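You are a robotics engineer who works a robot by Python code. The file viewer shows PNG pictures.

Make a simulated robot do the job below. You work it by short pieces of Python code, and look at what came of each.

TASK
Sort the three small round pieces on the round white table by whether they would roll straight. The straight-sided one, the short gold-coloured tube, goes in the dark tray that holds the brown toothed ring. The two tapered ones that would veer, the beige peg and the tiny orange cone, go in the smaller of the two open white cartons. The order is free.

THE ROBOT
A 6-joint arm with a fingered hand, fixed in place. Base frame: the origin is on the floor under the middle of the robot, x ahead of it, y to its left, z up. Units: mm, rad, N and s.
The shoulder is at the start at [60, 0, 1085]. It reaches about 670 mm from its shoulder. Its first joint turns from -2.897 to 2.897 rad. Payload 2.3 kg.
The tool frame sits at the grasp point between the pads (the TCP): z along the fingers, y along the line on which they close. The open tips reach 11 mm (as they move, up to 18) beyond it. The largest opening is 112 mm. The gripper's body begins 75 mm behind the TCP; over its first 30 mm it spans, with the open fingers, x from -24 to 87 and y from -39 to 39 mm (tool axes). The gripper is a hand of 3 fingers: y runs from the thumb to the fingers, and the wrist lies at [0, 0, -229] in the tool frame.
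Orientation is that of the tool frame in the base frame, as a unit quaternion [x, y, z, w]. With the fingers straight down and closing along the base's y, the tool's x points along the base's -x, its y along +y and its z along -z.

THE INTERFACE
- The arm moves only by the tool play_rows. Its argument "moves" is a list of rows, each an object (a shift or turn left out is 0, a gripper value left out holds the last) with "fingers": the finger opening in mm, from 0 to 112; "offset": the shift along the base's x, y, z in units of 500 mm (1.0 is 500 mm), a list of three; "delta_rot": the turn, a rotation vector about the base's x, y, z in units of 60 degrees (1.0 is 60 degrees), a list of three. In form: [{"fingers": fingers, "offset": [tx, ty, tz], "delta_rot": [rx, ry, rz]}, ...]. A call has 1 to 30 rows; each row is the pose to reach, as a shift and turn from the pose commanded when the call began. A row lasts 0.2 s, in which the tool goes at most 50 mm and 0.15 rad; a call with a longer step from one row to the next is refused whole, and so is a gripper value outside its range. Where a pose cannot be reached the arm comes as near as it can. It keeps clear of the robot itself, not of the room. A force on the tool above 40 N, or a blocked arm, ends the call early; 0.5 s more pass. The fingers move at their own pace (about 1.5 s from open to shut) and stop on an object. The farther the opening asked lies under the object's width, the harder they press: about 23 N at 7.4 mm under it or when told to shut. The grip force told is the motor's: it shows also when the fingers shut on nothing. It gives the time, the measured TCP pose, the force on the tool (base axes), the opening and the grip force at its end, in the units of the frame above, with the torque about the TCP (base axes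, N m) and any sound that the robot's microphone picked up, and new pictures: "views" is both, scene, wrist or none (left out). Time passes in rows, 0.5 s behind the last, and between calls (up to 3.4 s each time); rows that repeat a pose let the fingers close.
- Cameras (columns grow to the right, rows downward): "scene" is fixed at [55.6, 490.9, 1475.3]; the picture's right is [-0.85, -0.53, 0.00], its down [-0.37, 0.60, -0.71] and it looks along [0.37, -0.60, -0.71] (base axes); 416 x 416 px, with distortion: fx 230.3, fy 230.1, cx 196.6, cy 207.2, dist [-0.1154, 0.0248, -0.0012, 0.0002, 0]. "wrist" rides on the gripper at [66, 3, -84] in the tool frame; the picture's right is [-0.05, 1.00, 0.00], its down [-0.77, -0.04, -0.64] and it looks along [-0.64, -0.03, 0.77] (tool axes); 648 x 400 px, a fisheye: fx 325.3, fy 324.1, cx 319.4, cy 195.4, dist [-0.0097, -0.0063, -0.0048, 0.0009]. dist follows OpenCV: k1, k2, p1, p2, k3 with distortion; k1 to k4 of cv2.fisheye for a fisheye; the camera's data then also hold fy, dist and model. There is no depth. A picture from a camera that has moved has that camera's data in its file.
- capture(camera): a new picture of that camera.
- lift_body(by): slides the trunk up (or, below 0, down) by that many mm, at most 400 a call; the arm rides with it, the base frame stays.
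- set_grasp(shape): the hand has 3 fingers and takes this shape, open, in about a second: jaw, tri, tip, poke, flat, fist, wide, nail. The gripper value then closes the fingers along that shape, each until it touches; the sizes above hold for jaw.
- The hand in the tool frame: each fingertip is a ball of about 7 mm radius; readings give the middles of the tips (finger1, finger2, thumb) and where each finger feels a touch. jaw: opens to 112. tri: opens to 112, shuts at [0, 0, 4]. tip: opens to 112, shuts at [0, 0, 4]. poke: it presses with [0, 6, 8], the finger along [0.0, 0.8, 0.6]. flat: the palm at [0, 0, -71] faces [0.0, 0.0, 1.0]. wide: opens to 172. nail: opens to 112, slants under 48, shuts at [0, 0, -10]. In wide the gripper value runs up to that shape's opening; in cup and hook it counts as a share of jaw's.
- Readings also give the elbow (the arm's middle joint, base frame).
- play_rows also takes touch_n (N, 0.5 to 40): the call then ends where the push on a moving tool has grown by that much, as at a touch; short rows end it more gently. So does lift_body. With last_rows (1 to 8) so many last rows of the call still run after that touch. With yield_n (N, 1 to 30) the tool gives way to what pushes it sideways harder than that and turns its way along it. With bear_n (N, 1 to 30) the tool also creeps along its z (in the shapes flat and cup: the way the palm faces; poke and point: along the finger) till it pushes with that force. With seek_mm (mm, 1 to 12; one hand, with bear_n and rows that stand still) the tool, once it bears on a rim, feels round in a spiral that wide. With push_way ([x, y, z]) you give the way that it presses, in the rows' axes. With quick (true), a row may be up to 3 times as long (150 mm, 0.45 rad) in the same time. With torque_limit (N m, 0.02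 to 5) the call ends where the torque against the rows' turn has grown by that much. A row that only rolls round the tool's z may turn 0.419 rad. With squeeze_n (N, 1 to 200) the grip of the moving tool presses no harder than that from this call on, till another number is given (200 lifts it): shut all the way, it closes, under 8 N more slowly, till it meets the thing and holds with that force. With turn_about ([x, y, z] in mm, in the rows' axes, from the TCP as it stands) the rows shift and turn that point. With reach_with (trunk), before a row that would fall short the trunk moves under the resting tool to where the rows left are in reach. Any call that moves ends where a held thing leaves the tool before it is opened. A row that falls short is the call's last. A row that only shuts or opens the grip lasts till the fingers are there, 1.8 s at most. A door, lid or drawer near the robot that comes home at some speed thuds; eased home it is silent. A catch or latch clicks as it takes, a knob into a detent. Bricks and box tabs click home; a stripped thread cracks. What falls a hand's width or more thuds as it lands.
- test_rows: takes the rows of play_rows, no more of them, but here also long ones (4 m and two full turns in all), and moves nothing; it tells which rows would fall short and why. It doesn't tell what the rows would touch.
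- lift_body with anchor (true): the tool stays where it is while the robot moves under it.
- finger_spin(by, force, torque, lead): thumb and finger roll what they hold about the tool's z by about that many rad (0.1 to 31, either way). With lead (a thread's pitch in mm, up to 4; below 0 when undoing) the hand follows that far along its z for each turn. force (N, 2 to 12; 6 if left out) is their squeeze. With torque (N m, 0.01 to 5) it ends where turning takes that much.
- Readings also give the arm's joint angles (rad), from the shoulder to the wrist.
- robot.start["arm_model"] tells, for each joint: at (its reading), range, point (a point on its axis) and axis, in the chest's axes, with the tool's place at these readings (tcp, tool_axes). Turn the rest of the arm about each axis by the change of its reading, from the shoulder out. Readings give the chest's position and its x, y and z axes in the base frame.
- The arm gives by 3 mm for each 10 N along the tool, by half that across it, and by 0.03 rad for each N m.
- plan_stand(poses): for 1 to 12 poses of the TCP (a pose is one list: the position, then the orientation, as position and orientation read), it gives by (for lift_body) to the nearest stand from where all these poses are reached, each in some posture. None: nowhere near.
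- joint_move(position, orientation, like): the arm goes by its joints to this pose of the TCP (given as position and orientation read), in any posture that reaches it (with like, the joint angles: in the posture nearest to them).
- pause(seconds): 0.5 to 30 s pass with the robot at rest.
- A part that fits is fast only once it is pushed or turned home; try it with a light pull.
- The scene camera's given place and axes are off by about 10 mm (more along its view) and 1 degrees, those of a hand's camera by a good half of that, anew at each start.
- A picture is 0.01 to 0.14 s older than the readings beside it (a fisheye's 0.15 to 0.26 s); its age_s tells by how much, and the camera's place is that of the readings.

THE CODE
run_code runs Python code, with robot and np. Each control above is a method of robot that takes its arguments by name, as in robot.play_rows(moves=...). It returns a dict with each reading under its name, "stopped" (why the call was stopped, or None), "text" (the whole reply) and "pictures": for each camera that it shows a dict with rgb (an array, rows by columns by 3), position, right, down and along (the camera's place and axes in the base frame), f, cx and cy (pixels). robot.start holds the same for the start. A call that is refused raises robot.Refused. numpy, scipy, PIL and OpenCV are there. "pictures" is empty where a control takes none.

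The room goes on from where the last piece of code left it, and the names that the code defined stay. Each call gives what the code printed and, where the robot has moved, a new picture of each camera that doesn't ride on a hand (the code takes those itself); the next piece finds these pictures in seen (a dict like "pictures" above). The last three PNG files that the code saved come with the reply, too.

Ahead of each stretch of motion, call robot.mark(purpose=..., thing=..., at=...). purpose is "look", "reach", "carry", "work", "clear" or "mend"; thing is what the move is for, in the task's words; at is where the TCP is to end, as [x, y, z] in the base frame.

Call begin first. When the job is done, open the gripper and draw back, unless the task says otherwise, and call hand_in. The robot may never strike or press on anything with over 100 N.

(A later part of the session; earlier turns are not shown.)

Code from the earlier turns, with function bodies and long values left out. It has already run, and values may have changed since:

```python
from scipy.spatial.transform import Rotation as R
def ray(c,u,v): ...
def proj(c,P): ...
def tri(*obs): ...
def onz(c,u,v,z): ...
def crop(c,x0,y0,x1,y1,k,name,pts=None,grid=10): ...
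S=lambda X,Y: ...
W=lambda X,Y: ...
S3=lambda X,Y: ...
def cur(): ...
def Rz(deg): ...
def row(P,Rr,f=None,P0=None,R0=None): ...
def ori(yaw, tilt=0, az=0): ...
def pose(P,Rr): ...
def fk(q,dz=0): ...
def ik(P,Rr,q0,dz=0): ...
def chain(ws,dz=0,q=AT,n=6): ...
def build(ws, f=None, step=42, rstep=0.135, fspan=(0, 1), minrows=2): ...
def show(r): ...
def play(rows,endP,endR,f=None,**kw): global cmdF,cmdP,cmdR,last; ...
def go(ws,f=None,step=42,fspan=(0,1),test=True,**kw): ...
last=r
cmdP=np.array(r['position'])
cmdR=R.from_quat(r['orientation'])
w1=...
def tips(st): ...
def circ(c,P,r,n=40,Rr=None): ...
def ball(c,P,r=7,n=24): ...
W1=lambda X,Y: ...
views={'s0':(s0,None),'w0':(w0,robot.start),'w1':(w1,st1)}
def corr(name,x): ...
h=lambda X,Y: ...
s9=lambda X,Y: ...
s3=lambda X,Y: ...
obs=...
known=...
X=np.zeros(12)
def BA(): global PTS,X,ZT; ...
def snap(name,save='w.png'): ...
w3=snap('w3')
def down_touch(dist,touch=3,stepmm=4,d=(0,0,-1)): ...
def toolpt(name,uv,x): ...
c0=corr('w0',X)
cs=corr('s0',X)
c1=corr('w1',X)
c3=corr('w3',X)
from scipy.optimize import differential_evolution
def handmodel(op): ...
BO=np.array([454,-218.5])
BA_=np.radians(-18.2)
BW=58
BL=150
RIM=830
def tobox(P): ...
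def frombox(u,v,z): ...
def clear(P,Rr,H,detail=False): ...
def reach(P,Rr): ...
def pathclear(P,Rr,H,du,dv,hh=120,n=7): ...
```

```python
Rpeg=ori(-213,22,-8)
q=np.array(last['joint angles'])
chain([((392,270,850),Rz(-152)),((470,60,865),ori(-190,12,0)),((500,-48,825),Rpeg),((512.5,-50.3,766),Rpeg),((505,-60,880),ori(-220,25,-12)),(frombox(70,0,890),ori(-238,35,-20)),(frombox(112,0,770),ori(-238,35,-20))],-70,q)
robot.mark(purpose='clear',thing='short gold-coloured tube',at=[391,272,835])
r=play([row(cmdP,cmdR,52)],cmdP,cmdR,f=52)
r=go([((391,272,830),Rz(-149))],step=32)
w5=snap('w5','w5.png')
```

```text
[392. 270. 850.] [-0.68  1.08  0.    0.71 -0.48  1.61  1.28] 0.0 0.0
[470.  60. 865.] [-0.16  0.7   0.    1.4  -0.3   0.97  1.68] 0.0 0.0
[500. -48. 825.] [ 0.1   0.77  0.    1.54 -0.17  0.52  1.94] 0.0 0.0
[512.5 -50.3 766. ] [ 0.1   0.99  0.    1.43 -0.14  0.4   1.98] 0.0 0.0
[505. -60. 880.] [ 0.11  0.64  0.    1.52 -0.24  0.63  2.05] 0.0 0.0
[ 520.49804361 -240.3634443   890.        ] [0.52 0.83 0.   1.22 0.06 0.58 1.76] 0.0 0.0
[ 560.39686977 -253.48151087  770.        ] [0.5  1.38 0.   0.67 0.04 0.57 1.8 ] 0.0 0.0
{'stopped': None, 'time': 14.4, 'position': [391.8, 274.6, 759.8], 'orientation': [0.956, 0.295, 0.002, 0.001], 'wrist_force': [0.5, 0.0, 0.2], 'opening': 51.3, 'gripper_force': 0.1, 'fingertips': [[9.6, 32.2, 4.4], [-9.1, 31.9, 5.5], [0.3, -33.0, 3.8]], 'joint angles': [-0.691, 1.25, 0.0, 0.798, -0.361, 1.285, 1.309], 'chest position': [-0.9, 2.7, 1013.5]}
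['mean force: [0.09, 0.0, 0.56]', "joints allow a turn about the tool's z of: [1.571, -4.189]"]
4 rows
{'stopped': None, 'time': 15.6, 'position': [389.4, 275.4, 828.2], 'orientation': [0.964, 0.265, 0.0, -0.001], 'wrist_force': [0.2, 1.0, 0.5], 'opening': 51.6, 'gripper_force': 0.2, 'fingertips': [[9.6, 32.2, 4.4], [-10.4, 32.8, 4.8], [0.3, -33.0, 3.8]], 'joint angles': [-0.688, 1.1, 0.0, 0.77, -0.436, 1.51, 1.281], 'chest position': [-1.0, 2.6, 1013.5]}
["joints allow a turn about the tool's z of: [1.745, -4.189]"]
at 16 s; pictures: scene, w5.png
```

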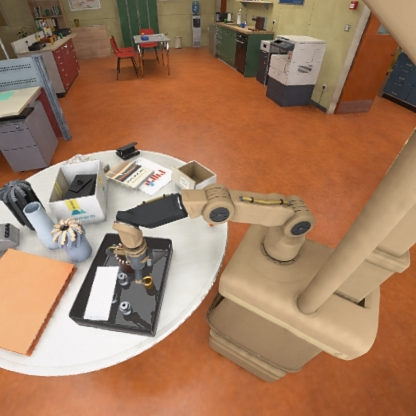

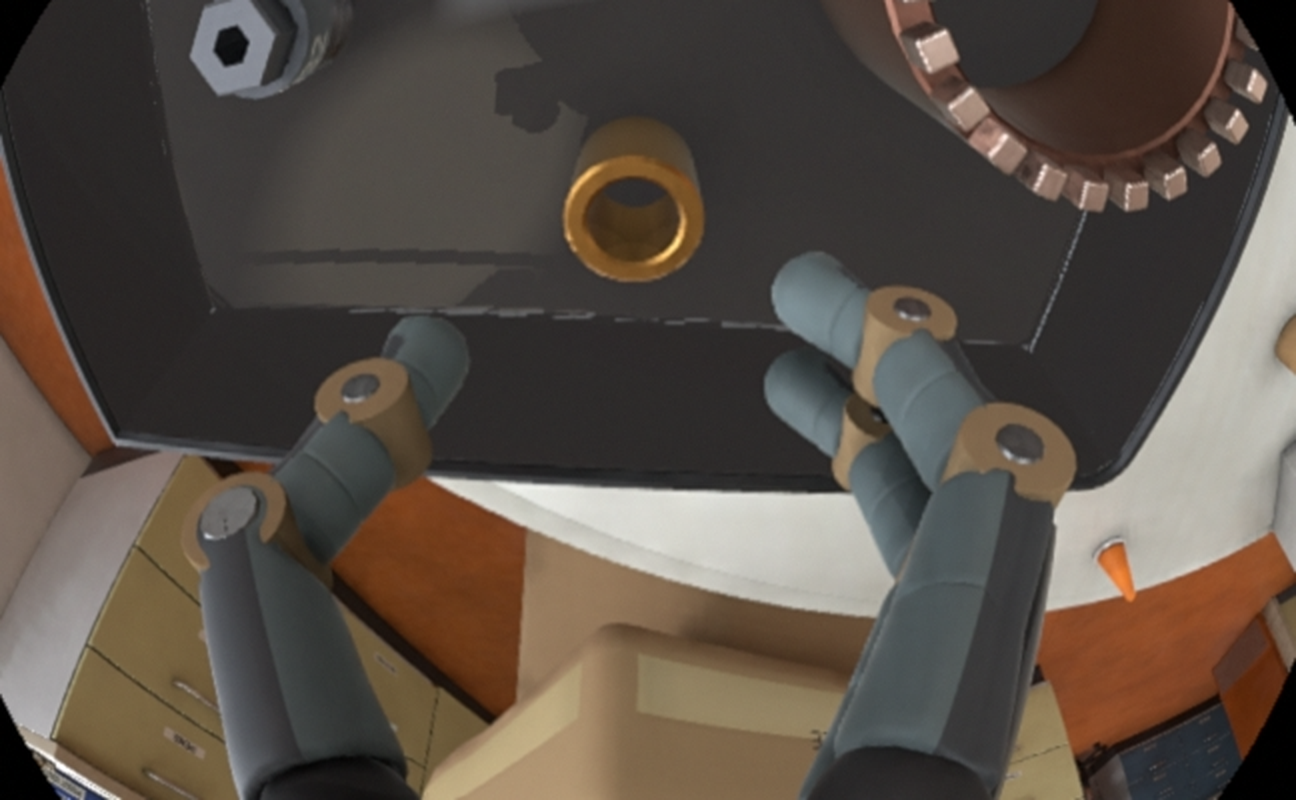

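```python
robot.mark(purpose='reach',thing='beige peg',at=[512.5,-50.3,766])
r=go([((415,190,856),ori(-165,5,0)),((470,40,852),ori(-195,15,-4)),((503,-48,818),Rpeg)])
w6=snap('w6')
c=corr('w6',X)
crop(w6,170,0,450,230,4,'a.png',pts=np.vstack([ball(c,p) for p in tips(last)]+[circ(c,PTS['peg_top'],10),circ(c,PTS['peg_base'],14.5)]))
```

```text
11 rows
{'stopped': None, 'time': 18.1, 'position': [503.4, -49.2, 818.9], 'orientation': [0.941, -0.28, 0.188, -0.031], 'wrist_force': [0.4, -0.4, 0.3], 'opening': 51.7, 'gripper_force': 0.0, 'fingertips': [[9.6, 32.2, 4.4], [-10.4, 32.8, 4.8], [0.3, -33.0, 3.8]], 'joint angles': [0.108, 0.799, 0.0, 1.518, -0.14, 0.511, 1.918], 'chest position': [-0.3, 1.0, 1014.0]}
["joints allow a turn about the tool's z of: [1.047, -4.887]"]
at 18 s; pictures: scene, w.png, a.png
```

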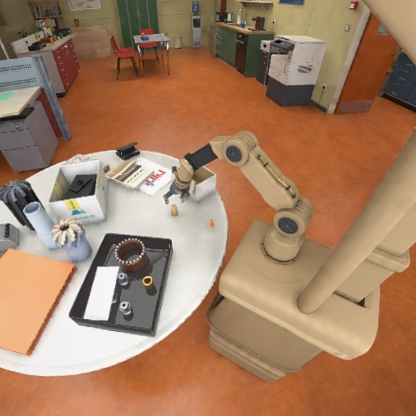

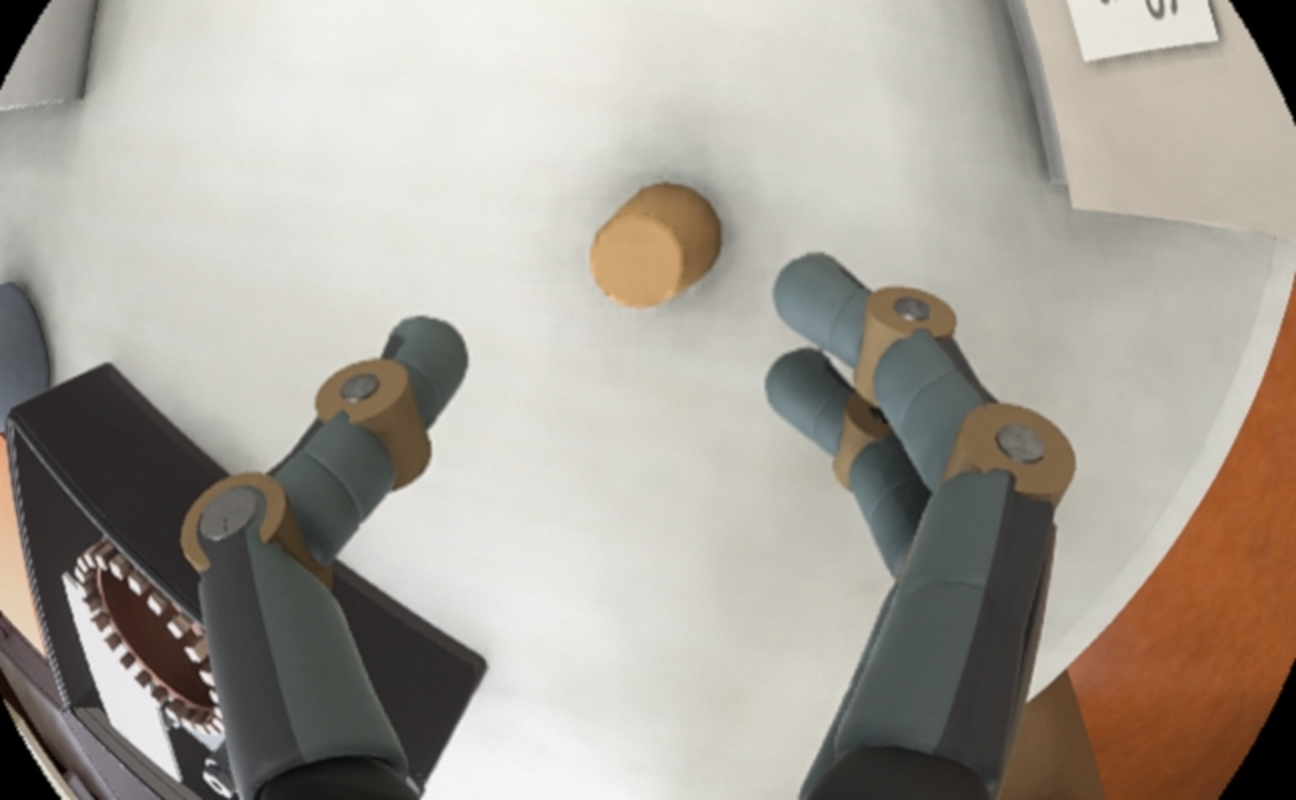

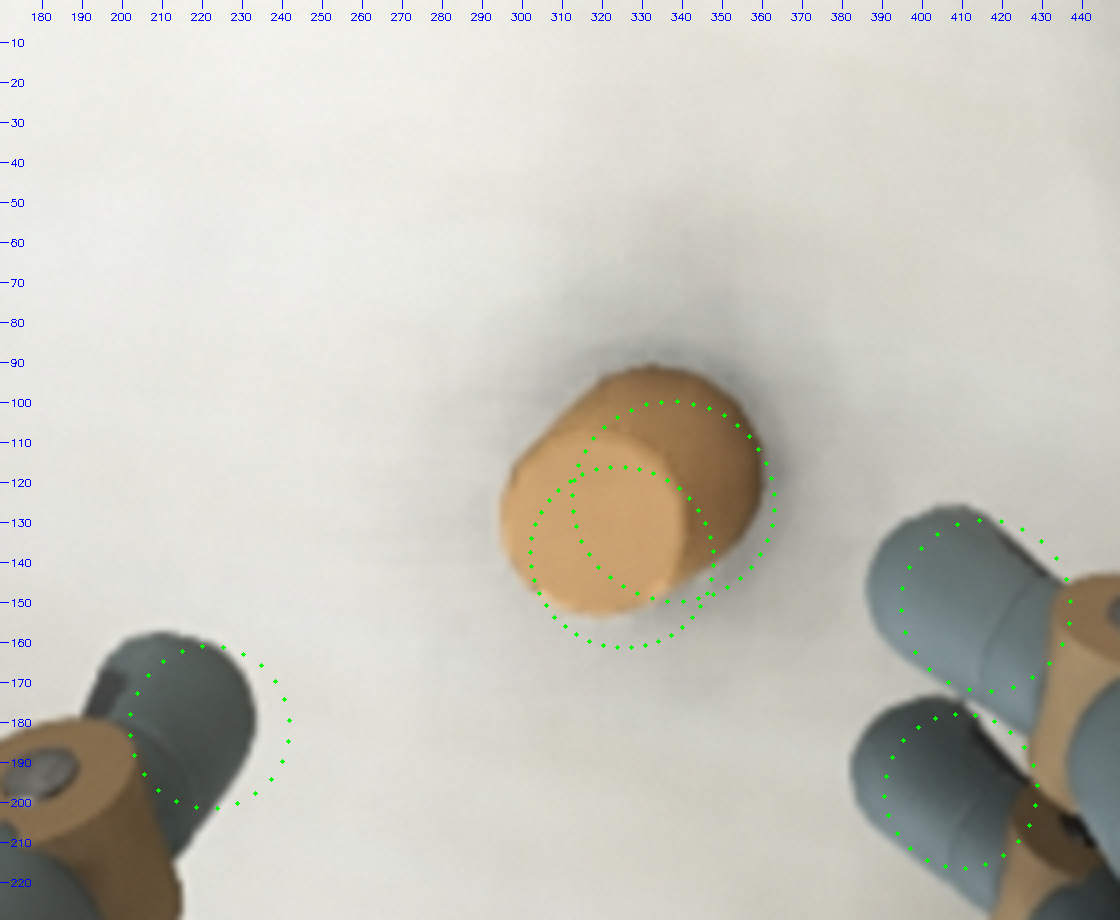

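```python
for n,(c,st) in views.items():
    if st is None: continue
    Rt=R.from_quat(st['orientation']);print(n,Rt.inv().apply(c['position']-st['position']).round(1),Rt.inv().apply(c['right']).round(3),Rt.inv().apply(c['along']).round(3),c['age_s'])
r=robot.capture(camera='wrist');print(r['text'],[k for k in r]);c=r['pictures']['wrist'];print(c['position'],views['w6'][0]['position'],c['along'],views['w6'][0]['along'])
```

```text
w0 [ 67.2   3.2 -81.8] [-0.049  0.999 -0.001] [-0.636 -0.03   0.771] 0.161
w1 [ 65.7   4.  -83.5] [-0.048  0.999  0.001] [-0.634 -0.031  0.772] 0.187
w2 [ 66.1   4.7 -82.4] [-0.047  0.999  0.002] [-0.633 -0.032  0.774] 0.175
w3 [ 65.    3.8 -82.3] [-0.046  0.999 -0.002] [-0.635 -0.028  0.772] 0.162
w4 [ 68.    4.1 -82.4] [-0.049  0.999  0.   ] [-0.635 -0.031  0.772] 0.19
w5 [ 67.1   5.1 -82.9] [-0.046  0.999 -0.001] [-0.636 -0.029  0.771] 0.189
w6 [ 66.8   1.3 -81.7] [-0.046  0.999 -0.   ] [-0.637 -0.029  0.77 ] 0.161
taken ['stopped', 'text', 'taken', 'pictures']
[524.  -82.4 916.9] [524.  -82.4 916.9] [-0.1909  0.3315 -0.9239] [-0.1909  0.3315 -0.9239]
at 18 s; pictures: none, as the robot has not moved
```

```python
ms=[];mr=[]
for n,(c,st) in views.items():
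    if st is None: continue
    Rt=R.from_quat(st['orientation']);ms.append(Rt.inv().apply(c['position']-st['position']));mr.append(Rt.inv()*R.from_matrix(np.array([c['right'],c['down'],c['along']]).T))
MP=np.mean(ms,0);MR=R.concatenate(mr).mean();print(MP)
_tp={}
def toolpose(name):
    if name not in _tp:
        c,st=views[name];Rc=R.from_matrix(np.array([c['right'],c['down'],c['along']]).T)*MR.inv()
        Rt=R.concatenate([Rc,R.from_quat(st['orientation'])]).mean()
        _tp[name]=((c['position']-Rt.apply(MP)+np.array(st['position']))/2,Rt)
    return _tp[name]
def corr(name,x):
    c,st=views[name];c=dict(c)
    if st is None:
        dr=R.from_rotvec(x[9:12]);c['position']=c['position']+x[6:9]
        for k in('right','down','along'):c[k]=dr.apply(c[k])
    else:
        P,Rt=toolpose(name);c['position']=P+Rt.apply(MP+x[:3]);M=(Rt*R.from_rotvec(x[3:6])*MR).as_matrix()
        c['right'],c['down'],c['along']=M.T
    return c
def vt(name,t=None):
    P,Rt=toolpose(name);return P+Rt.apply(np.array(views[name][1]['fingertips'] if t is None else t,float))
known=[k for k in known if k[0]=='s0']
T58=[[10,35.3,4],[-10,35.3,4],[0,-36.7,3.6]];T52=[[10,32.3,4.2],[-10,32.3,4.2],[0,-33.5,3.6]]
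for i,uv in enumerate([(415.5,146.5),(409.5,192.8),(205.5,177.8)]): known.append(('w1',vt('w1',T58)[i],uv,1.2))
for i,uv in enumerate([(407,146.5),(401.5,192.5),(213.5,177.5)]): known.append(('w6',vt('w6',T52)[i],uv,1.2))
for i,uv in enumerate([(488.5,148.5),(476,192),(142,182)]): known.append(('w0',vt('w0')[i],uv,3))
obs['peg_top']['w6']=(317.5,130);obs['peg_base']['w6']=(334,116.5)
obs['peg_top']['w3']=(572,306);obs['peg_base']['w3']=(558,273)
obs['cone_top']['w2']=h(192,206);obs['cone_base']['w2']=h(302,122)
obs['cone_top']['w5']=h(1130,596);obs['cone_base']['w5']=h(1111,552)
obs['tube_top']['w2']=h(624,402)
obs['boxAb']['w2']=h(555,606)
obs['bolt1']['w5']=h(231,46)
obs['lidNB']={'w1':h(626,545),'w3':h(1095,695),'w6':h(1073,207),'w0':(347,147)}
obs['tray1']['w6']=h(463,720) if False else None
del obs['tray1']['w6']
BA()
c=corr('w6',X)
crop(w6,170,0,450,230,4,'a.png',pts=np.vstack([ball(c,p) for p in vt('w6',T52)]+[circ(c,PTS['peg_top'],10),circ(c,PTS['peg_base'],14.5)]))
print(toolpose('w6')[0],cmdP)
```

```text
[ 66.54682677   3.72847299 -82.41949817]
wrist [-3.2  2.5 -2.2] [ 0.16  0.01 -0.43] scene [  2.3  -0.8 -11.6] [ 0.01 -0.36  0.05] table 731.7 cost 24.3
tube_top [413.4 -64.1 763.6] {'s0': [0.1, 0.2], 'w0': [-0.4, -0.4], 'w1': [0.8, -0.5], 'w2': [-0.4, 0.3]}
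tube_base [413.2 -64.1 731.1] {'s0': [0.2, -0.4], 'w0': [0.5, 0.1], 'w1': [0.2, 0.2]}
cone_top [343.7 -75.6 768.3] {'s0': [-0.0, -0.7], 'w0': [0.0, 0.8], 'w1': [1.2, -0.5], 'w2': [-0.4, -0.0], 'w5': [-0.4, -0.1]}
cone_base [343.8 -75.  732.1] {'s0': [0.0, -0.4], 'w0': [-0.4, 0.5], 'w1': [-1.2, 0.2], 'w2': [0.1, 0.2], 'w5': [-2.2, -2.0]}
peg_top [515.5 -49.8 775.3] {'s0': [-0.4, 0.6], 'w0': [-0.2, 0.2], 'w6': [0.6, -0.2], 'w3': [2.2, 0.2]}
peg_base [515.7 -50.2 727.8] {'s0': [0.1, -0.2], 'w0': [-0.6, -0.3], 'w6': [-0.7, 1.3], 'w3': [0.8, 0.7]}
boxA [ 470.5 -161.2  832. ] {'s0': [-0.1, -0.4], 'w0': [0.2, 0.2], 'w1': [-0.1, -0.2]}
boxB [ 437.7 -278.7  823.3] {'s0': [0.1, 0.1], 'w0': [0.0, 0.1]}
boxC [ 585.  -324.3  827.7] {'s0': [-0.1, -0.2], 'w0': [0.0, -0.2]}
boxAb [ 471.7 -161.6  732.1] {'w0': [-2.0, -0.0], 'w1': [-0.1, -1.8], 'w2': [0.3, 0.6]}
boxBb [ 433.  -280.1  733.3] {'w0': [-1.4, -0.7], 'w1': [0.9, -0.6]}
paper [675.8 -86.6 731.8] {'s0': [0.1, 0.3], 'w0': [-0.2, 0.2]}
ring [500.7 227.7 795.5] {'s0': [0.0, 0.0], 'w0': [-0.0, 0.0]}
bolt1 [393.5 381.2 774.8] {'s0': [-0.3, -0.0], 'w0': [0.3, -0.3], 'w5': [0.1, 0.1]}
bolt2 [471.2 310.9 774.5] {'s0': [-0.2, -0.2], 'w0': [0.0, -0.5]}
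tray1 [405.3 118.2 798.6] {'s0': [0.0, 0.0], 'w0': [-0.0, 0.1]}
card1 [498.8 290.9 777.4] {'s0': [0.4, 0.3], 'w0': [-0.0, 1.0]}
lidNB [ 478.6 -142.1  782.9] {'w1': [1.1, -3.0], 'w3': [0.4, 0.6], 'w6': [1.5, -0.2], 'w0': [0.3, 0.3]}
[('s0', [0.4, 0.7]), ('s0', [-0.1, 0.3]), ('s0', [-0.2, 0.5]), ('w1', [0.6, -0.4]), ('w1', [-0.8, 0.9]), ('w1', [-0.2, 0.6]), ('w6', [0.2, -0.7]), ('w6', [-0.9, 1.0]), ('w6', [0.2, 0.5]), ('w0', [-3.2, -4.9]), ('w0', [-2.2, -2.7]), ('w0', [1.9, -1.8])]
[504.19137864 -48.23353803 818.80983429] [503. -48. 818.]
at 18 s; pictures: a.png
```

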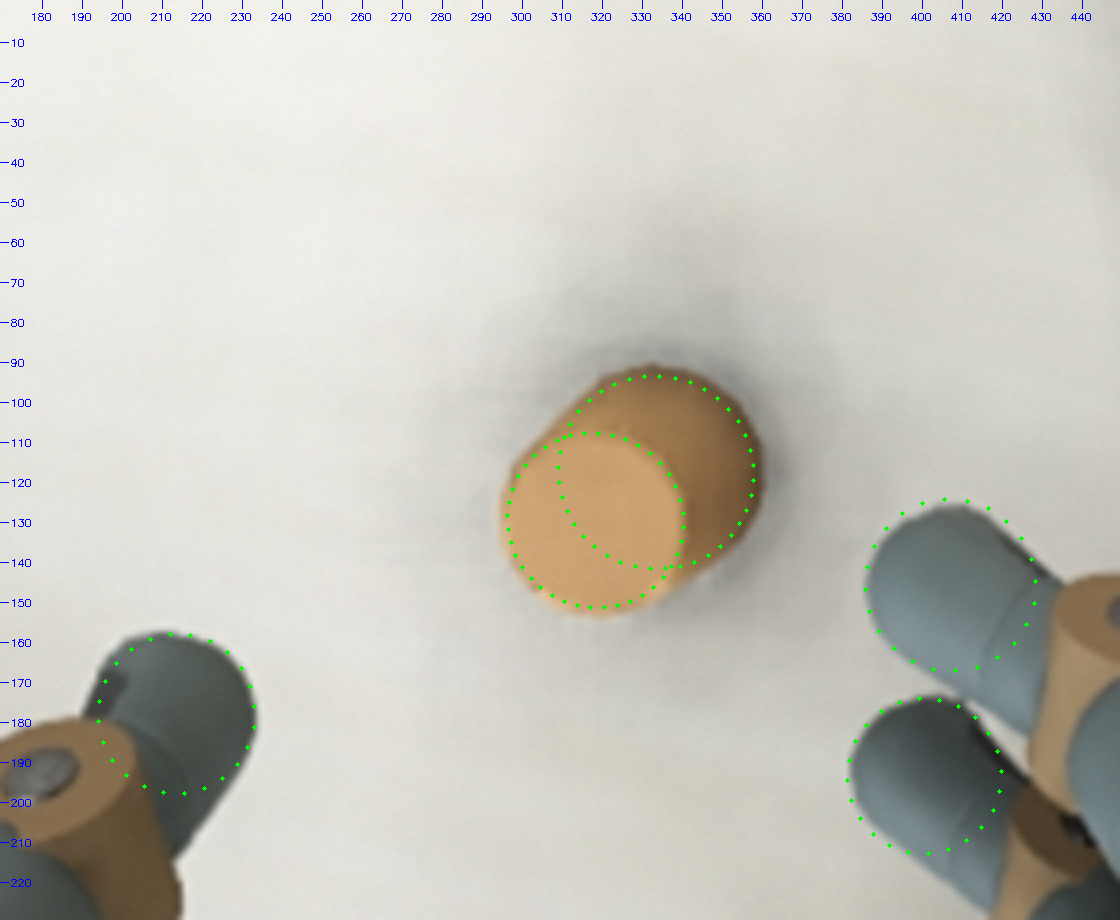

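```python
Pg=np.array([515.0,-49.9,757.5])-Rpeg.apply([0,1.2,4]);print(Pg)
robot.mark(purpose='reach',thing='beige peg',at=[float(v) for v in Pg.round(1)])
r=go([(Pg+[-2,0,26],Rpeg),(Pg,Rpeg)],step=28)
if r and not r['stopped']:
    r=play([row(cmdP,cmdR,10)],cmdP,cmdR,f=10,squeeze_n=9)
w7=snap('w7')
```

```text
[514.13315431 -48.67991527 761.39871412]
4 rows
{'stopped': None, 'time': 19.2, 'position': [514.0, -48.3, 760.8], 'orientation': [0.941, -0.28, 0.187, -0.03], 'wrist_force': [-0.1, -0.8, -0.6], 'opening': 51.7, 'gripper_force': 0.1, 'fingertips': [[9.6, 32.2, 4.4], [-10.4, 32.8, 4.8], [0.3, -33.0, 3.8]], 'joint angles': [0.105, 1.004, 0.0, 1.417, -0.122, 0.393, 1.963], 'chest position': [-0.2, 1.0, 1014.0]}
["joints allow a turn about the tool's z of: [1.047, -4.887]"]
{'stopped': None, 'time': 20.5, 'position': [512.7, -47.8, 761.8], 'orientation': [0.941, -0.28, 0.187, -0.03], 'wrist_force': [0.5, -0.4, 0.2], 'opening': 21.4, 'gripper_force': 5.5, 'fingertips': [[10.6, 16.6, 4.4], [-9.9, 18.0, 5.0], [0.0, -17.1, 2.7]], 'joint angles': [0.105, 1.002, 0.0, 1.419, -0.122, 0.393, 1.963], 'chest position': [-0.3, 1.0, 1014.0]}
['mean force: [0.09, -0.13, 0.05]', 'touch: [[7.0, 12.5, 4.3], [-7.6, 14.3, 6.5], [0.0, -12.8, 2.8]]', "joints allow a turn about the tool's z of: [1.047, -4.887]"]
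at 21 s; pictures: scene, w.png
```

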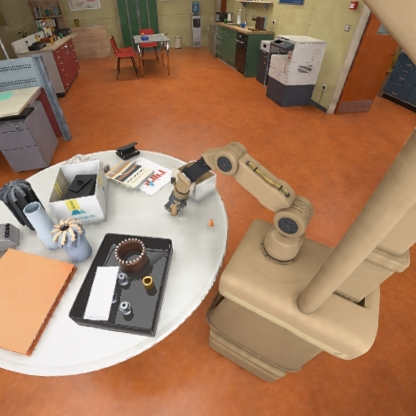

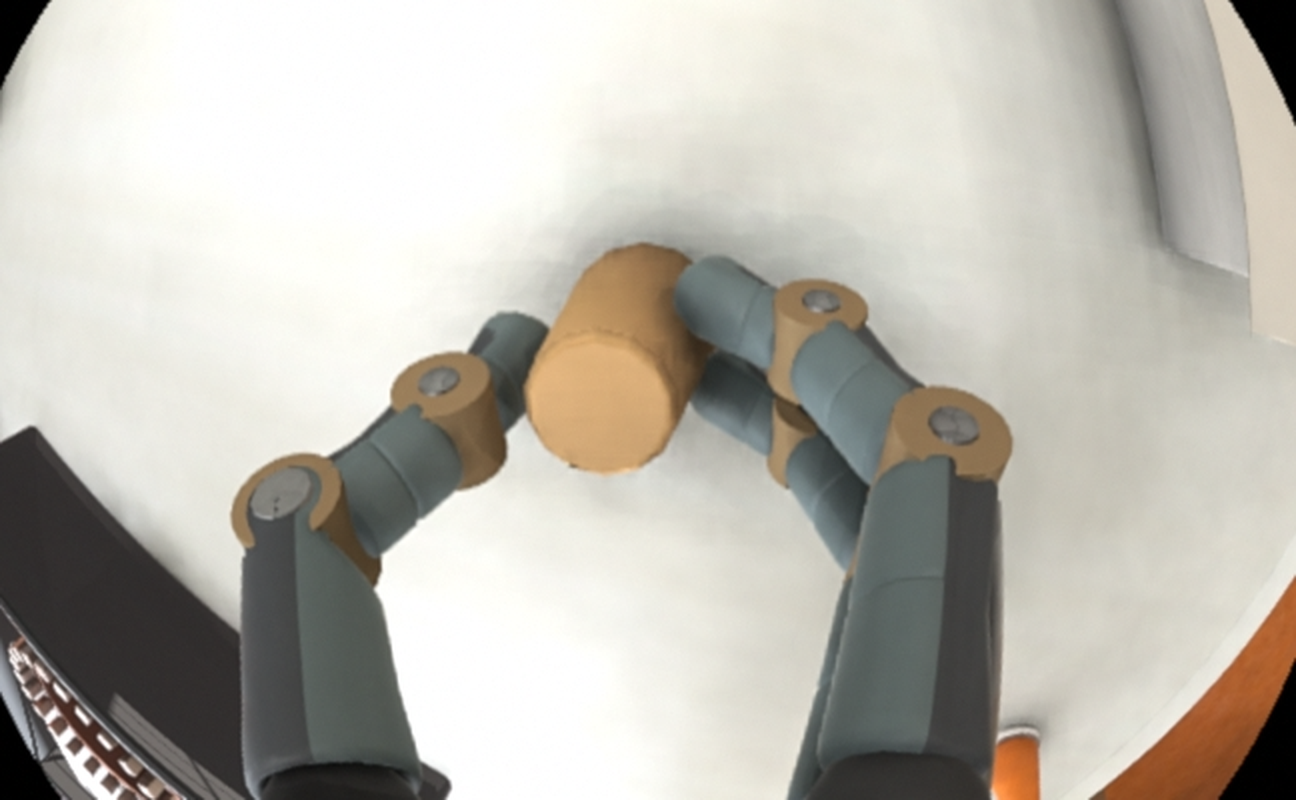

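```python
Rb=ori(-238,35,-20)
Pin=frombox(112,0,768)
robot.mark(purpose='carry',thing='beige peg',at=[float(v) for v in Pin.round(1)])
ws=[((511,-52,825),ori(-215,23,-9)),((508,-105,897),ori(-223,28,-13)),((514,-185,903),ori(-232,32,-17)),(frombox(76,0,878),Rb)]
rows,pp,rr=build(ws)
H=np.vstack([handmodel(22),[[5,3,18,16]]])
print([round(clear(p,r_,H)) for p,r_ in zip(pp,rr)],[round(reach(p,r_)) for p,r_ in zip(pp,rr)])
r=go(ws)
w8=snap('w8')
```

```text
[60, 57, 55, 50, 32, 24, 32, 43, 47] [369, 365, 361, 362, 364, 373, 385, 394, 398]
9 rows
{'stopped': None, 'time': 22.8, 'position': [526.1, -240.9, 877.1], 'orientation': [0.835, -0.462, 0.295, -0.05], 'wrist_force': [0.0, 0.4, -0.3], 'opening': 20.1, 'gripper_force': 6.5, 'fingertips': [[9.9, 14.9, 3.9], [-9.1, 16.3, 3.8], [-0.3, -15.9, 2.6]], 'joint angles': [0.522, 0.885, 0.0, 1.173, 0.075, 0.576, 1.752], 'chest position': [-0.1, 1.0, 1014.9]}
['touch: [[6.4, 10.5, 3.7], [-7.4, 13.3, 4.9], [0.7, -11.7, 4.0]]', "joints allow a turn about the tool's z of: [1.222, -4.712]"]
at 23 s; pictures: scene, w.png
```

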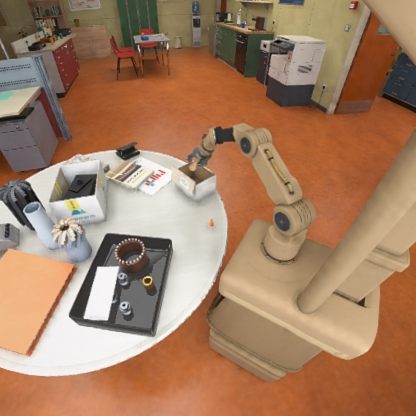

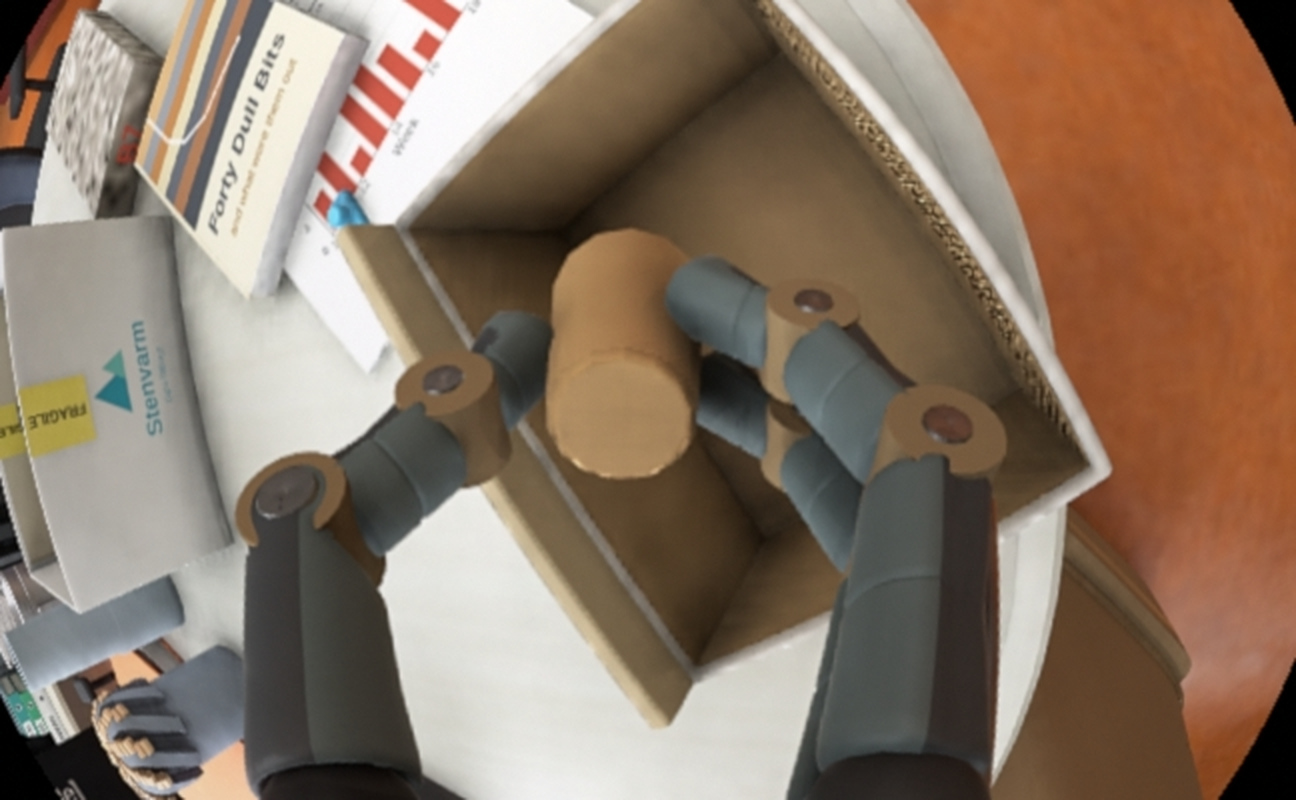

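```python
obs['inA']={'w0':(335,161.5),'w8':h(694,670)}
obs['inB']={'w0':(253.5,143),'w8':h(1092,465)}
obs['inD']={'w0':(308,233),'w8':h(411,226)}
obs['flC']={'w0':(250.5,185),'w8':h(783,52)}
obs['flD']={'w0':(308,197),'w8':h(565,230)}
obs['boxB']['w8']=h(1112,472)
obs['paper']['w8']=h(371,373)
BA()
c=corr('w8',X)
for z in (826,829,832):
    Q=np.array([onz(c,*h(*p),z) for p in[(694,670),(1092,465),(411,226),(775,0),(640,0),(830,612),(940,225)]]);print(z,tobox(Q).round(1).tolist())
print('floor',tobox(np.array([onz(c,*h(*p),735) for p in[(765,538),(1020,390),(783,52),(565,230)]])).round(1).tolist())
print({k:tobox(PTS[k]).round(1).tolist() for k in('inA','inB','inD','flC','flD','boxB','boxC','boxA')})
crop(w8,330,0,600,270,4,'a.png')
```

```text
wrist [-3.3  2.7 -2.3] [ 0.19  0.12 -0.29] scene [  3.5   1.2 -11.6] [-0.08 -0.31 -0.07] table 731.0 cost 27.7
tube_top [413.3 -64.2 763.4] {'s0': [0.0, 0.2], 'w0': [-0.1, -0.1], 'w1': [0.7, -0.2], 'w2': [-0.6, 0.1]}
tube_base [413.1 -64.2 730.4] {'s0': [0.1, -0.3], 'w0': [0.7, 0.2], 'w1': [0.2, 0.2]}
cone_top [343.4 -75.8 767.9] {'s0': [-0.0, -0.7], 'w0': [0.1, 0.9], 'w1': [0.9, -0.2], 'w2': [-0.4, -0.3], 'w5': [0.1, -0.2]}
cone_base [343.4 -75.2 731.4] {'s0': [-0.0, -0.3], 'w0': [-0.3, 0.6], 'w1': [-1.4, 0.4], 'w2': [0.1, 0.0], 'w5': [-1.8, -2.1]}
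peg_top [515.6 -49.9 775.1] {'s0': [-0.5, 0.7], 'w0': [0.2, 0.5], 'w6': [0.9, -0.1], 'w3': [2.9, 0.0]}
peg_base [515.8 -50.3 727.4] {'s0': [-0.0, -0.2], 'w0': [-0.2, 0.0], 'w6': [-0.3, 1.5], 'w3': [1.4, 0.5]}
boxA [ 470.5 -161.8  831.6] {'s0': [-0.1, -0.3], 'w0': [0.3, 0.5], 'w1': [-0.2, -0.2]}
boxB [ 432.1 -277.6  830.4] {'s0': [0.9, -0.6], 'w0': [-0.3, -0.3], 'w8': [-0.3, 0.0]}
boxC [ 583.9 -325.2  827.6] {'s0': [-0.1, -0.1], 'w0': [0.0, -0.1]}
boxAb [ 471.6 -162.1  731.5] {'w0': [-1.8, 0.3], 'w1': [-0.1, -1.6], 'w2': [0.3, 0.4]}
boxBb [ 432.4 -280.8  732.5] {'w0': [-1.4, -0.6], 'w1': [0.9, -0.6]}
paper [675.  -88.1 731. ] {'s0': [0.2, 0.4], 'w0': [-0.3, 0.2], 'w8': [-0.2, 0.0]}
ring [501.3 227.3 794.5] {'s0': [0.0, 0.0], 'w0': [-0.0, 0.0]}
bolt1 [393.8 381.4 774.7] {'s0': [-0.3, -0.0], 'w0': [0.7, -0.3], 'w5': [0.2, 0.1]}
bolt2 [471.9 310.7 773.4] {'s0': [-0.2, -0.2], 'w0': [0.0, -0.5]}
tray1 [405.5 118.  797.9] {'s0': [0.1, 0.0], 'w0': [-0.0, 0.1]}
card1 [499.5 290.6 776.3] {'s0': [0.4, 0.3], 'w0': [-0.0, 1.0]}
lidNB [ 478.3 -142.4  782.2] {'w1': [0.8, -3.6], 'w3': [0.8, 0.4], 'w6': [1.7, -0.2], 'w0': [0.5, 0.3]}
inA [ 472.5 -164.3  828.1] {'w0': [-0.6, -0.6], 'w8': [-0.3, 0.1]}
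inB [ 436.6 -275.5  829. ] {'w0': [-0.1, -0.0], 'w8': [-0.0, 0.0]}
inD [ 616.9 -211.9  825.7] {'w0': [-0.3, -1.5], 'w8': [-0.4, -0.0]}
flC [ 579.3 -321.6  737. ] {'w0': [-0.7, -0.1], 'w8': [-0.2, 0.2]}
flD [ 615.1 -214.2  734.4] {'w0': [-0.2, -0.2], 'w8': [-0.1, 0.0]}
[('s0', [0.3, 0.7]), ('s0', [-0.1, 0.4]), ('s0', [-0.4, 0.6]), ('w1', [0.7, -0.5]), ('w1', [-0.6, 0.9]), ('w1', [0.0, 0.9]), ('w6', [0.2, -0.7]), ('w6', [-0.7, 1.1]), ('w6', [0.4, 0.8]), ('w0', [-3.1, -5.1]), ('w0', [-2.0, -2.9]), ('w0', [2.2, -1.4])]
826 [[-0.3, 58.5, 826.0], [-0.1, -59.9, 826.0], [152.3, 56.7, 826.0], [130.2, -60.0, 826.0], [153.5, -35.1, 826.0], [-0.4, 14.5, 826.0], [65.5, -57.0, 826.0]]
829 [[1.0, 56.4, 829.0], [1.3, -59.6, 829.0], [150.5, 54.6, 829.0], [128.8, -59.7, 829.0], [151.7, -35.3, 829.0], [0.9, 13.2, 829.0], [65.4, -56.7, 829.0]]
832 [[2.3, 54.4, 832.0], [2.5, -59.3, 832.0], [148.7, 52.6, 832.0], [127.4, -59.3, 832.0], [149.9, -35.5, 832.0], [2.2, 12.1, 832.0], [65.4, -56.5, 832.0]]
floor [[1.7, 56.3, 735.0], [1.0, -58.9, 735.0], [152.0, -59.2, 735.0], [151.4, 54.1, 735.0]]
{'inA': [0.6, 57.2, 828.1], 'inB': [1.3, -59.6, 829.0], 'inD': [152.7, 57.1, 825.7], 'flC': [151.2, -58.8, 737.0], 'flD': [151.7, 54.4, 734.4], 'boxB': [-2.4, -63.0, 830.4], 'boxC': [156.7, -60.7, 827.6], 'boxA': [-2.1, 59.0, 831.6]}
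at 23 s; pictures: a.png
```

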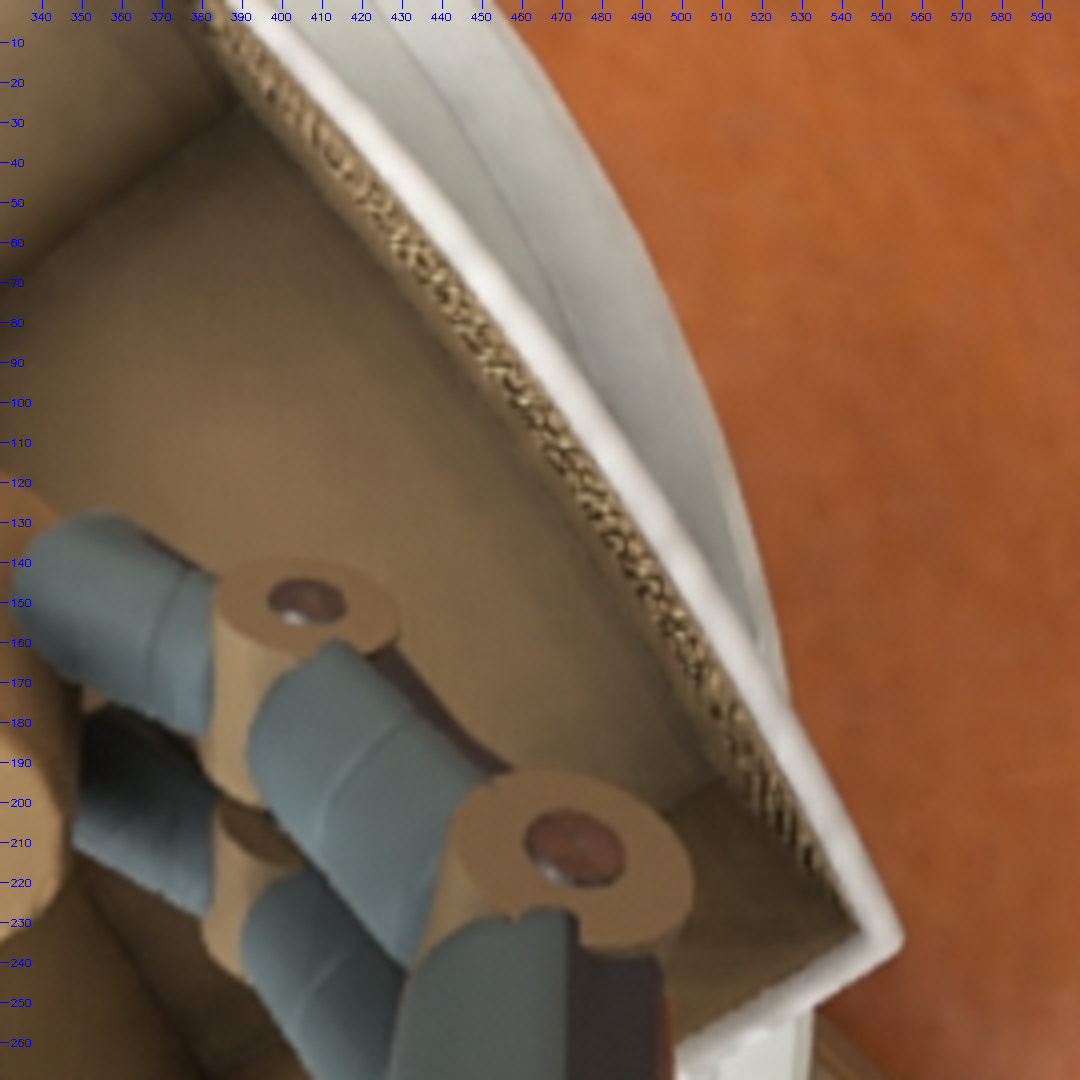

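```python
BO=frombox(1,-1.7,0)[:2];BW=57.7;BL=150.5;RIM=829.5
def tray_(name,uv):
    c=corr(name,X);P,Rt=toolpose(name);o,d=ray(c,*uv);return Rt.inv().apply(o-P),Rt.inv().apply(d)
for nm,uv,rp in[('w7',h(600,403),36.3),('w8',h(620,413),36.3)]:
    o,d=tray_(nm,uv);top=o+d*10.5/(rp/325.3);ax=top-np.array([0,1.2,4]);print(nm,top.round(1),(ax/np.linalg.norm(ax)).round(2),np.linalg.norm(ax))
print('upright at pick',Rpeg.inv().apply([0,0,1]).round(2),'upright at place',Rb.inv().apply([0,0,1]).round(2))
G=np.array([0,1.2,4.])
def pegpts(a,s):
    a=a/np.linalg.norm(a);u=np.cross(a,[0,1,0]);u/=np.linalg.norm(u);v=np.cross(a,u);t=np.linspace(0,2*np.pi,36,endpoint=False)
    C=np.outer(np.cos(t),u)+np.outer(np.sin(t),v)
    return G+a*s+10.5*C,G+a*(s-46)+15.3*C
ax0=Rpeg.inv().apply([0,0,1])
P7,R7=toolpose('w7');P8,R8=toolpose('w8')
crop(w7,240,100,380,260,6,'a.png',pts=proj(corr('w7',X),P7+R7.apply(np.vstack(pegpts(ax0,19)))))
crop(w8,240,100,380,260,6,'b.png',pts=proj(corr('w8',X),P8+R8.apply(np.vstack(pegpts(ax,19)))))
```

```text
w7 [  2.7  -2.1 -13.2] [ 0.15 -0.19 -0.97] 17.73113296892602
w8 [  1.4   0.7 -14. ] [ 0.08 -0.03 -1.  ] 18.100468576221008
upright at pick [ 0.34 -0.16 -0.93] upright at place [ 0.45 -0.35 -0.82]
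at 23 s; pictures: a.png, b.png
```

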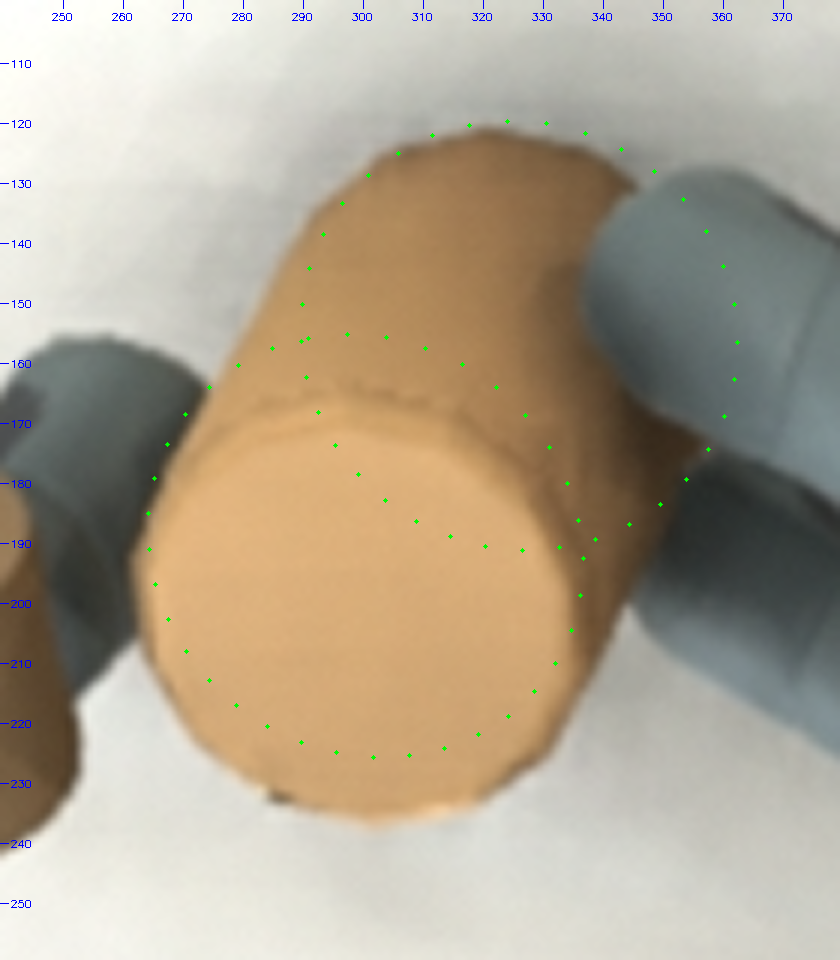

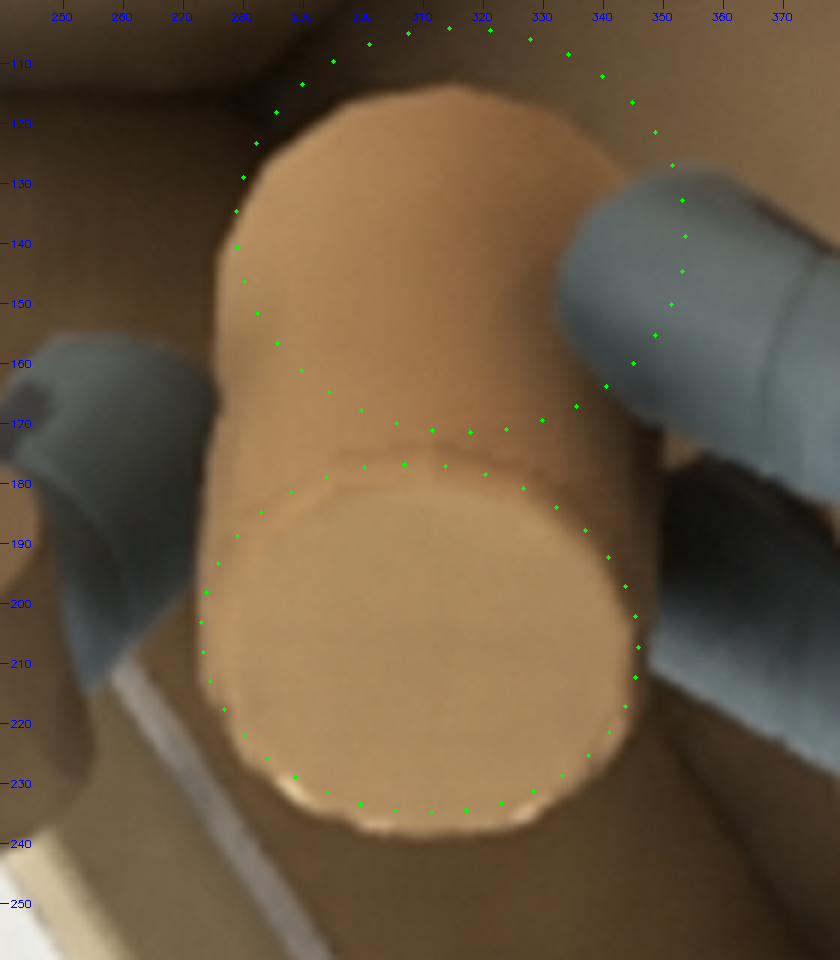

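```python
H=handmodel(36)
def f(x):
    P=frombox(109,x[0],768);Rr=ori(x[1],x[2],x[3]);return -clear(P,Rr,H)+max(0,reach(P,Rr)-433)+0.05*x[2]
s=differential_evolution(f,[(-10,10),(-245,-230),(30,38),(-30,-12)],seed=1,maxiter=30,popsize=10,polish=False);x=s.x
Pin=frombox(109,x[0],768);Rb=ori(*x[1:]);print(x.round(1),Pin,clear(Pin,Rb,H,True),reach(Pin,Rb))
ws=[(frombox(97,x[0],825),Rb),(frombox(109,x[0],781),Rb)]
rows,pp,rr=build(ws,step=26)
cl=[clear(p,r_,handmodel(20)) for p,r_ in zip(pp,rr)];print(np.round(cl))
if min(cl)>8:
    robot.mark(purpose='carry',thing='beige peg',at=[float(v) for v in Pin.round(1)])
    r=go(ws,step=26)
    if r and not r['stopped']:
        r=down_touch(18,touch=2,stepmm=3)
    w9=snap('w9')
```

```text
[   0.7 -240.3   34.9  -19.7] [ 558.199171 -253.762467  768.      ] [12.2 17.9 12.2 12.2] 432.95137793913517
[39. 26. 17. 14. 14. 12.]
6 rows
{'stopped': None, 'time': 24.5, 'position': [557.0, -255.0, 780.1], 'orientation': [0.823, -0.482, 0.295, -0.055], 'wrist_force': [-0.5, 0.4, -0.3], 'opening': 20.0, 'gripper_force': 5.8, 'fingertips': [[9.9, 14.9, 3.9], [-9.1, 16.3, 3.8], [-0.5, -17.3, 3.4]], 'joint angles': [0.51, 1.318, 0.0, 0.752, 0.066, 0.552, 1.822], 'chest position': [-0.0, 1.0, 1014.9]}
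['touch: [[6.4, 11.3, 3.7], [-7.9, 12.7, 4.8], [0.1, -10.9, 4.0]]', "joints allow a turn about the tool's z of: [1.222, -4.712]"]
{'stopped': "stopped in row 5: the force on the tool changed by as much as was asked; the commanded pose now lies on the row's line, as far along as the tool got", 'time': 25.9, 'position': [557.8, -253.4, 772.7], 'orientation': [0.824, -0.481, 0.296, -0.055], 'wrist_force': [-0.2, -0.4, 0.0], 'opening': 20.8, 'gripper_force': 6.8, 'fingertips': [[9.9, 14.9, 3.9], [-9.1, 16.3, 3.8], [-0.5, -17.3, 3.4]], 'joint angles': [0.51, 1.349, 0.0, 0.724, 0.068, 0.548, 1.824], 'chest position': [-0.2, 1.0, 1014.9]}
['touch: [[6.6, 11.2, 2.9], [-8.2, 13.1, 5.1], [-1.0, -12.2, 2.7]]', "joints allow a turn about the tool's z of: [1.222, -4.712]", "stopped in row 5: the force on the tool changed by as much as was asked; the commanded pose now lies on the row's line, as far along as the tool got"]
at 26 s; pictures: scene, w.png
```

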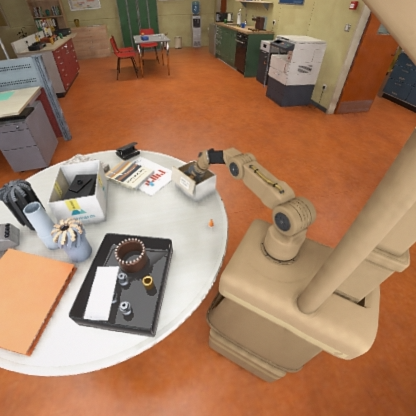

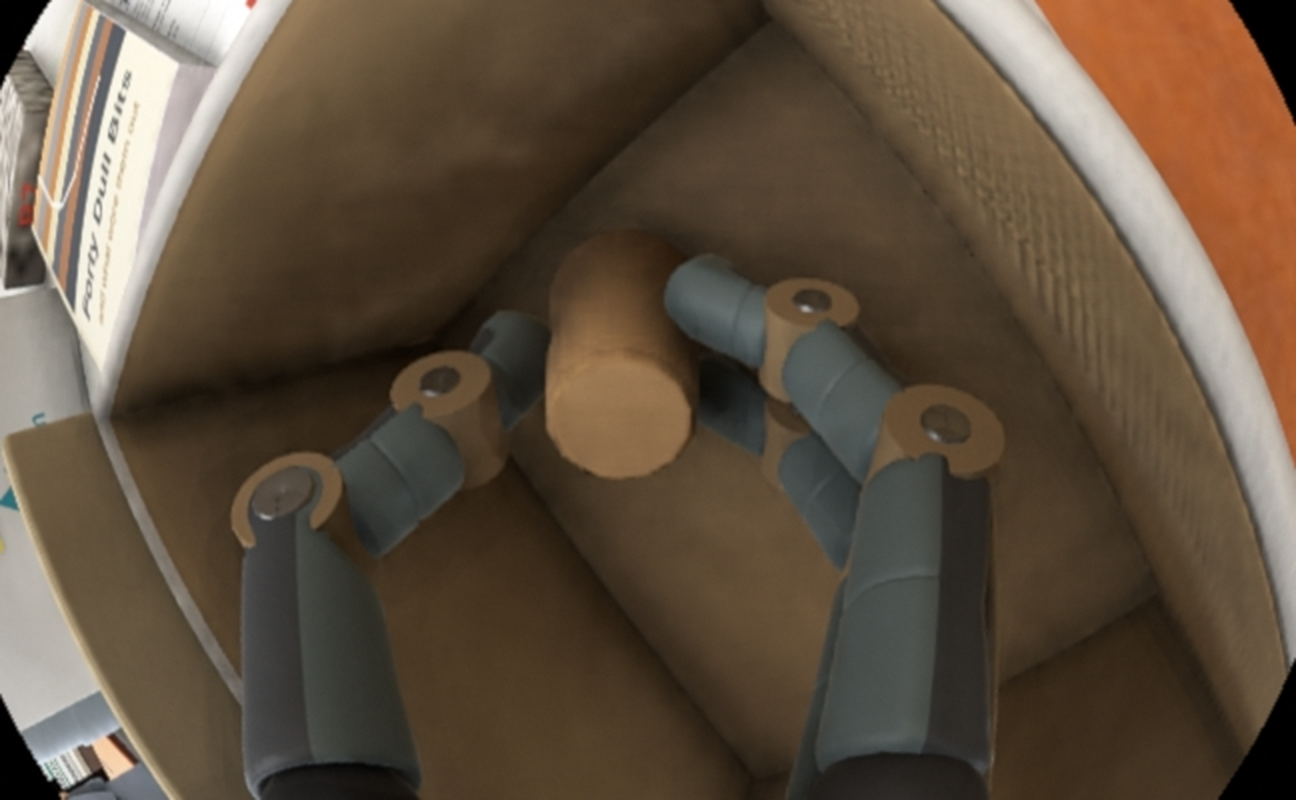

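```python
H=handmodel(44)
ws=[(frombox(100,0.7,825),Rb),(frombox(74,0.7,880),Rb)]
rows,pp,rr=build(ws,step=32)
print(clear(cmdP,cmdR,H,True),np.round([clear(p,r_,H) for p,r_ in zip(pp,rr)]))
robot.mark(purpose='clear',thing='beige peg',at=[float(v) for v in ws[-1][0].round(1)])
r=play([row(cmdP,cmdR,44)],cmdP,cmdR,f=44)
w10=snap('w10','w10.png')
r=go(ws,step=32)
w11=snap('w11','w11.png')
```

```text
[14.  16.1 11.7 12. ] [12. 12. 18. 33. 41.]
{'stopped': None, 'time': 27.3, 'position': [559.2, -255.0, 772.3], 'orientation': [0.824, -0.481, 0.296, -0.055], 'wrist_force': [-0.2, 0.0, -0.7], 'opening': 43.7, 'gripper_force': 0.1, 'fingertips': [[9.5, 28.0, 3.8], [-10.0, 28.8, 4.9], [0.8, -29.1, 2.8]], 'joint angles': [0.51, 1.354, 0.0, 0.712, 0.065, 0.555, 1.822], 'chest position': [-0.0, 1.0, 1014.9]}
['mean force: [-0.09, 0.13, 0.21]', "joints allow a turn about the tool's z of: [1.222, -4.712]"]
5 rows
{'stopped': None, 'time': 28.7, 'position': [524.0, -242.9, 878.8], 'orientation': [0.824, -0.48, 0.296, -0.056], 'wrist_force': [-0.8, -0.6, 0.4], 'opening': 44.0, 'gripper_force': 0.1, 'fingertips': [[9.5, 28.0, 3.8], [-10.0, 29.3, 5.5], [0.2, -30.0, 3.0]], 'joint angles': [0.527, 0.869, 0.0, 1.192, 0.08, 0.564, 1.791], 'chest position': [-0.2, 1.1, 1014.9]}
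["joints allow a turn about the tool's z of: [1.222, -4.712]"]
at 29 s; pictures: scene, w10.png, w11.png
```

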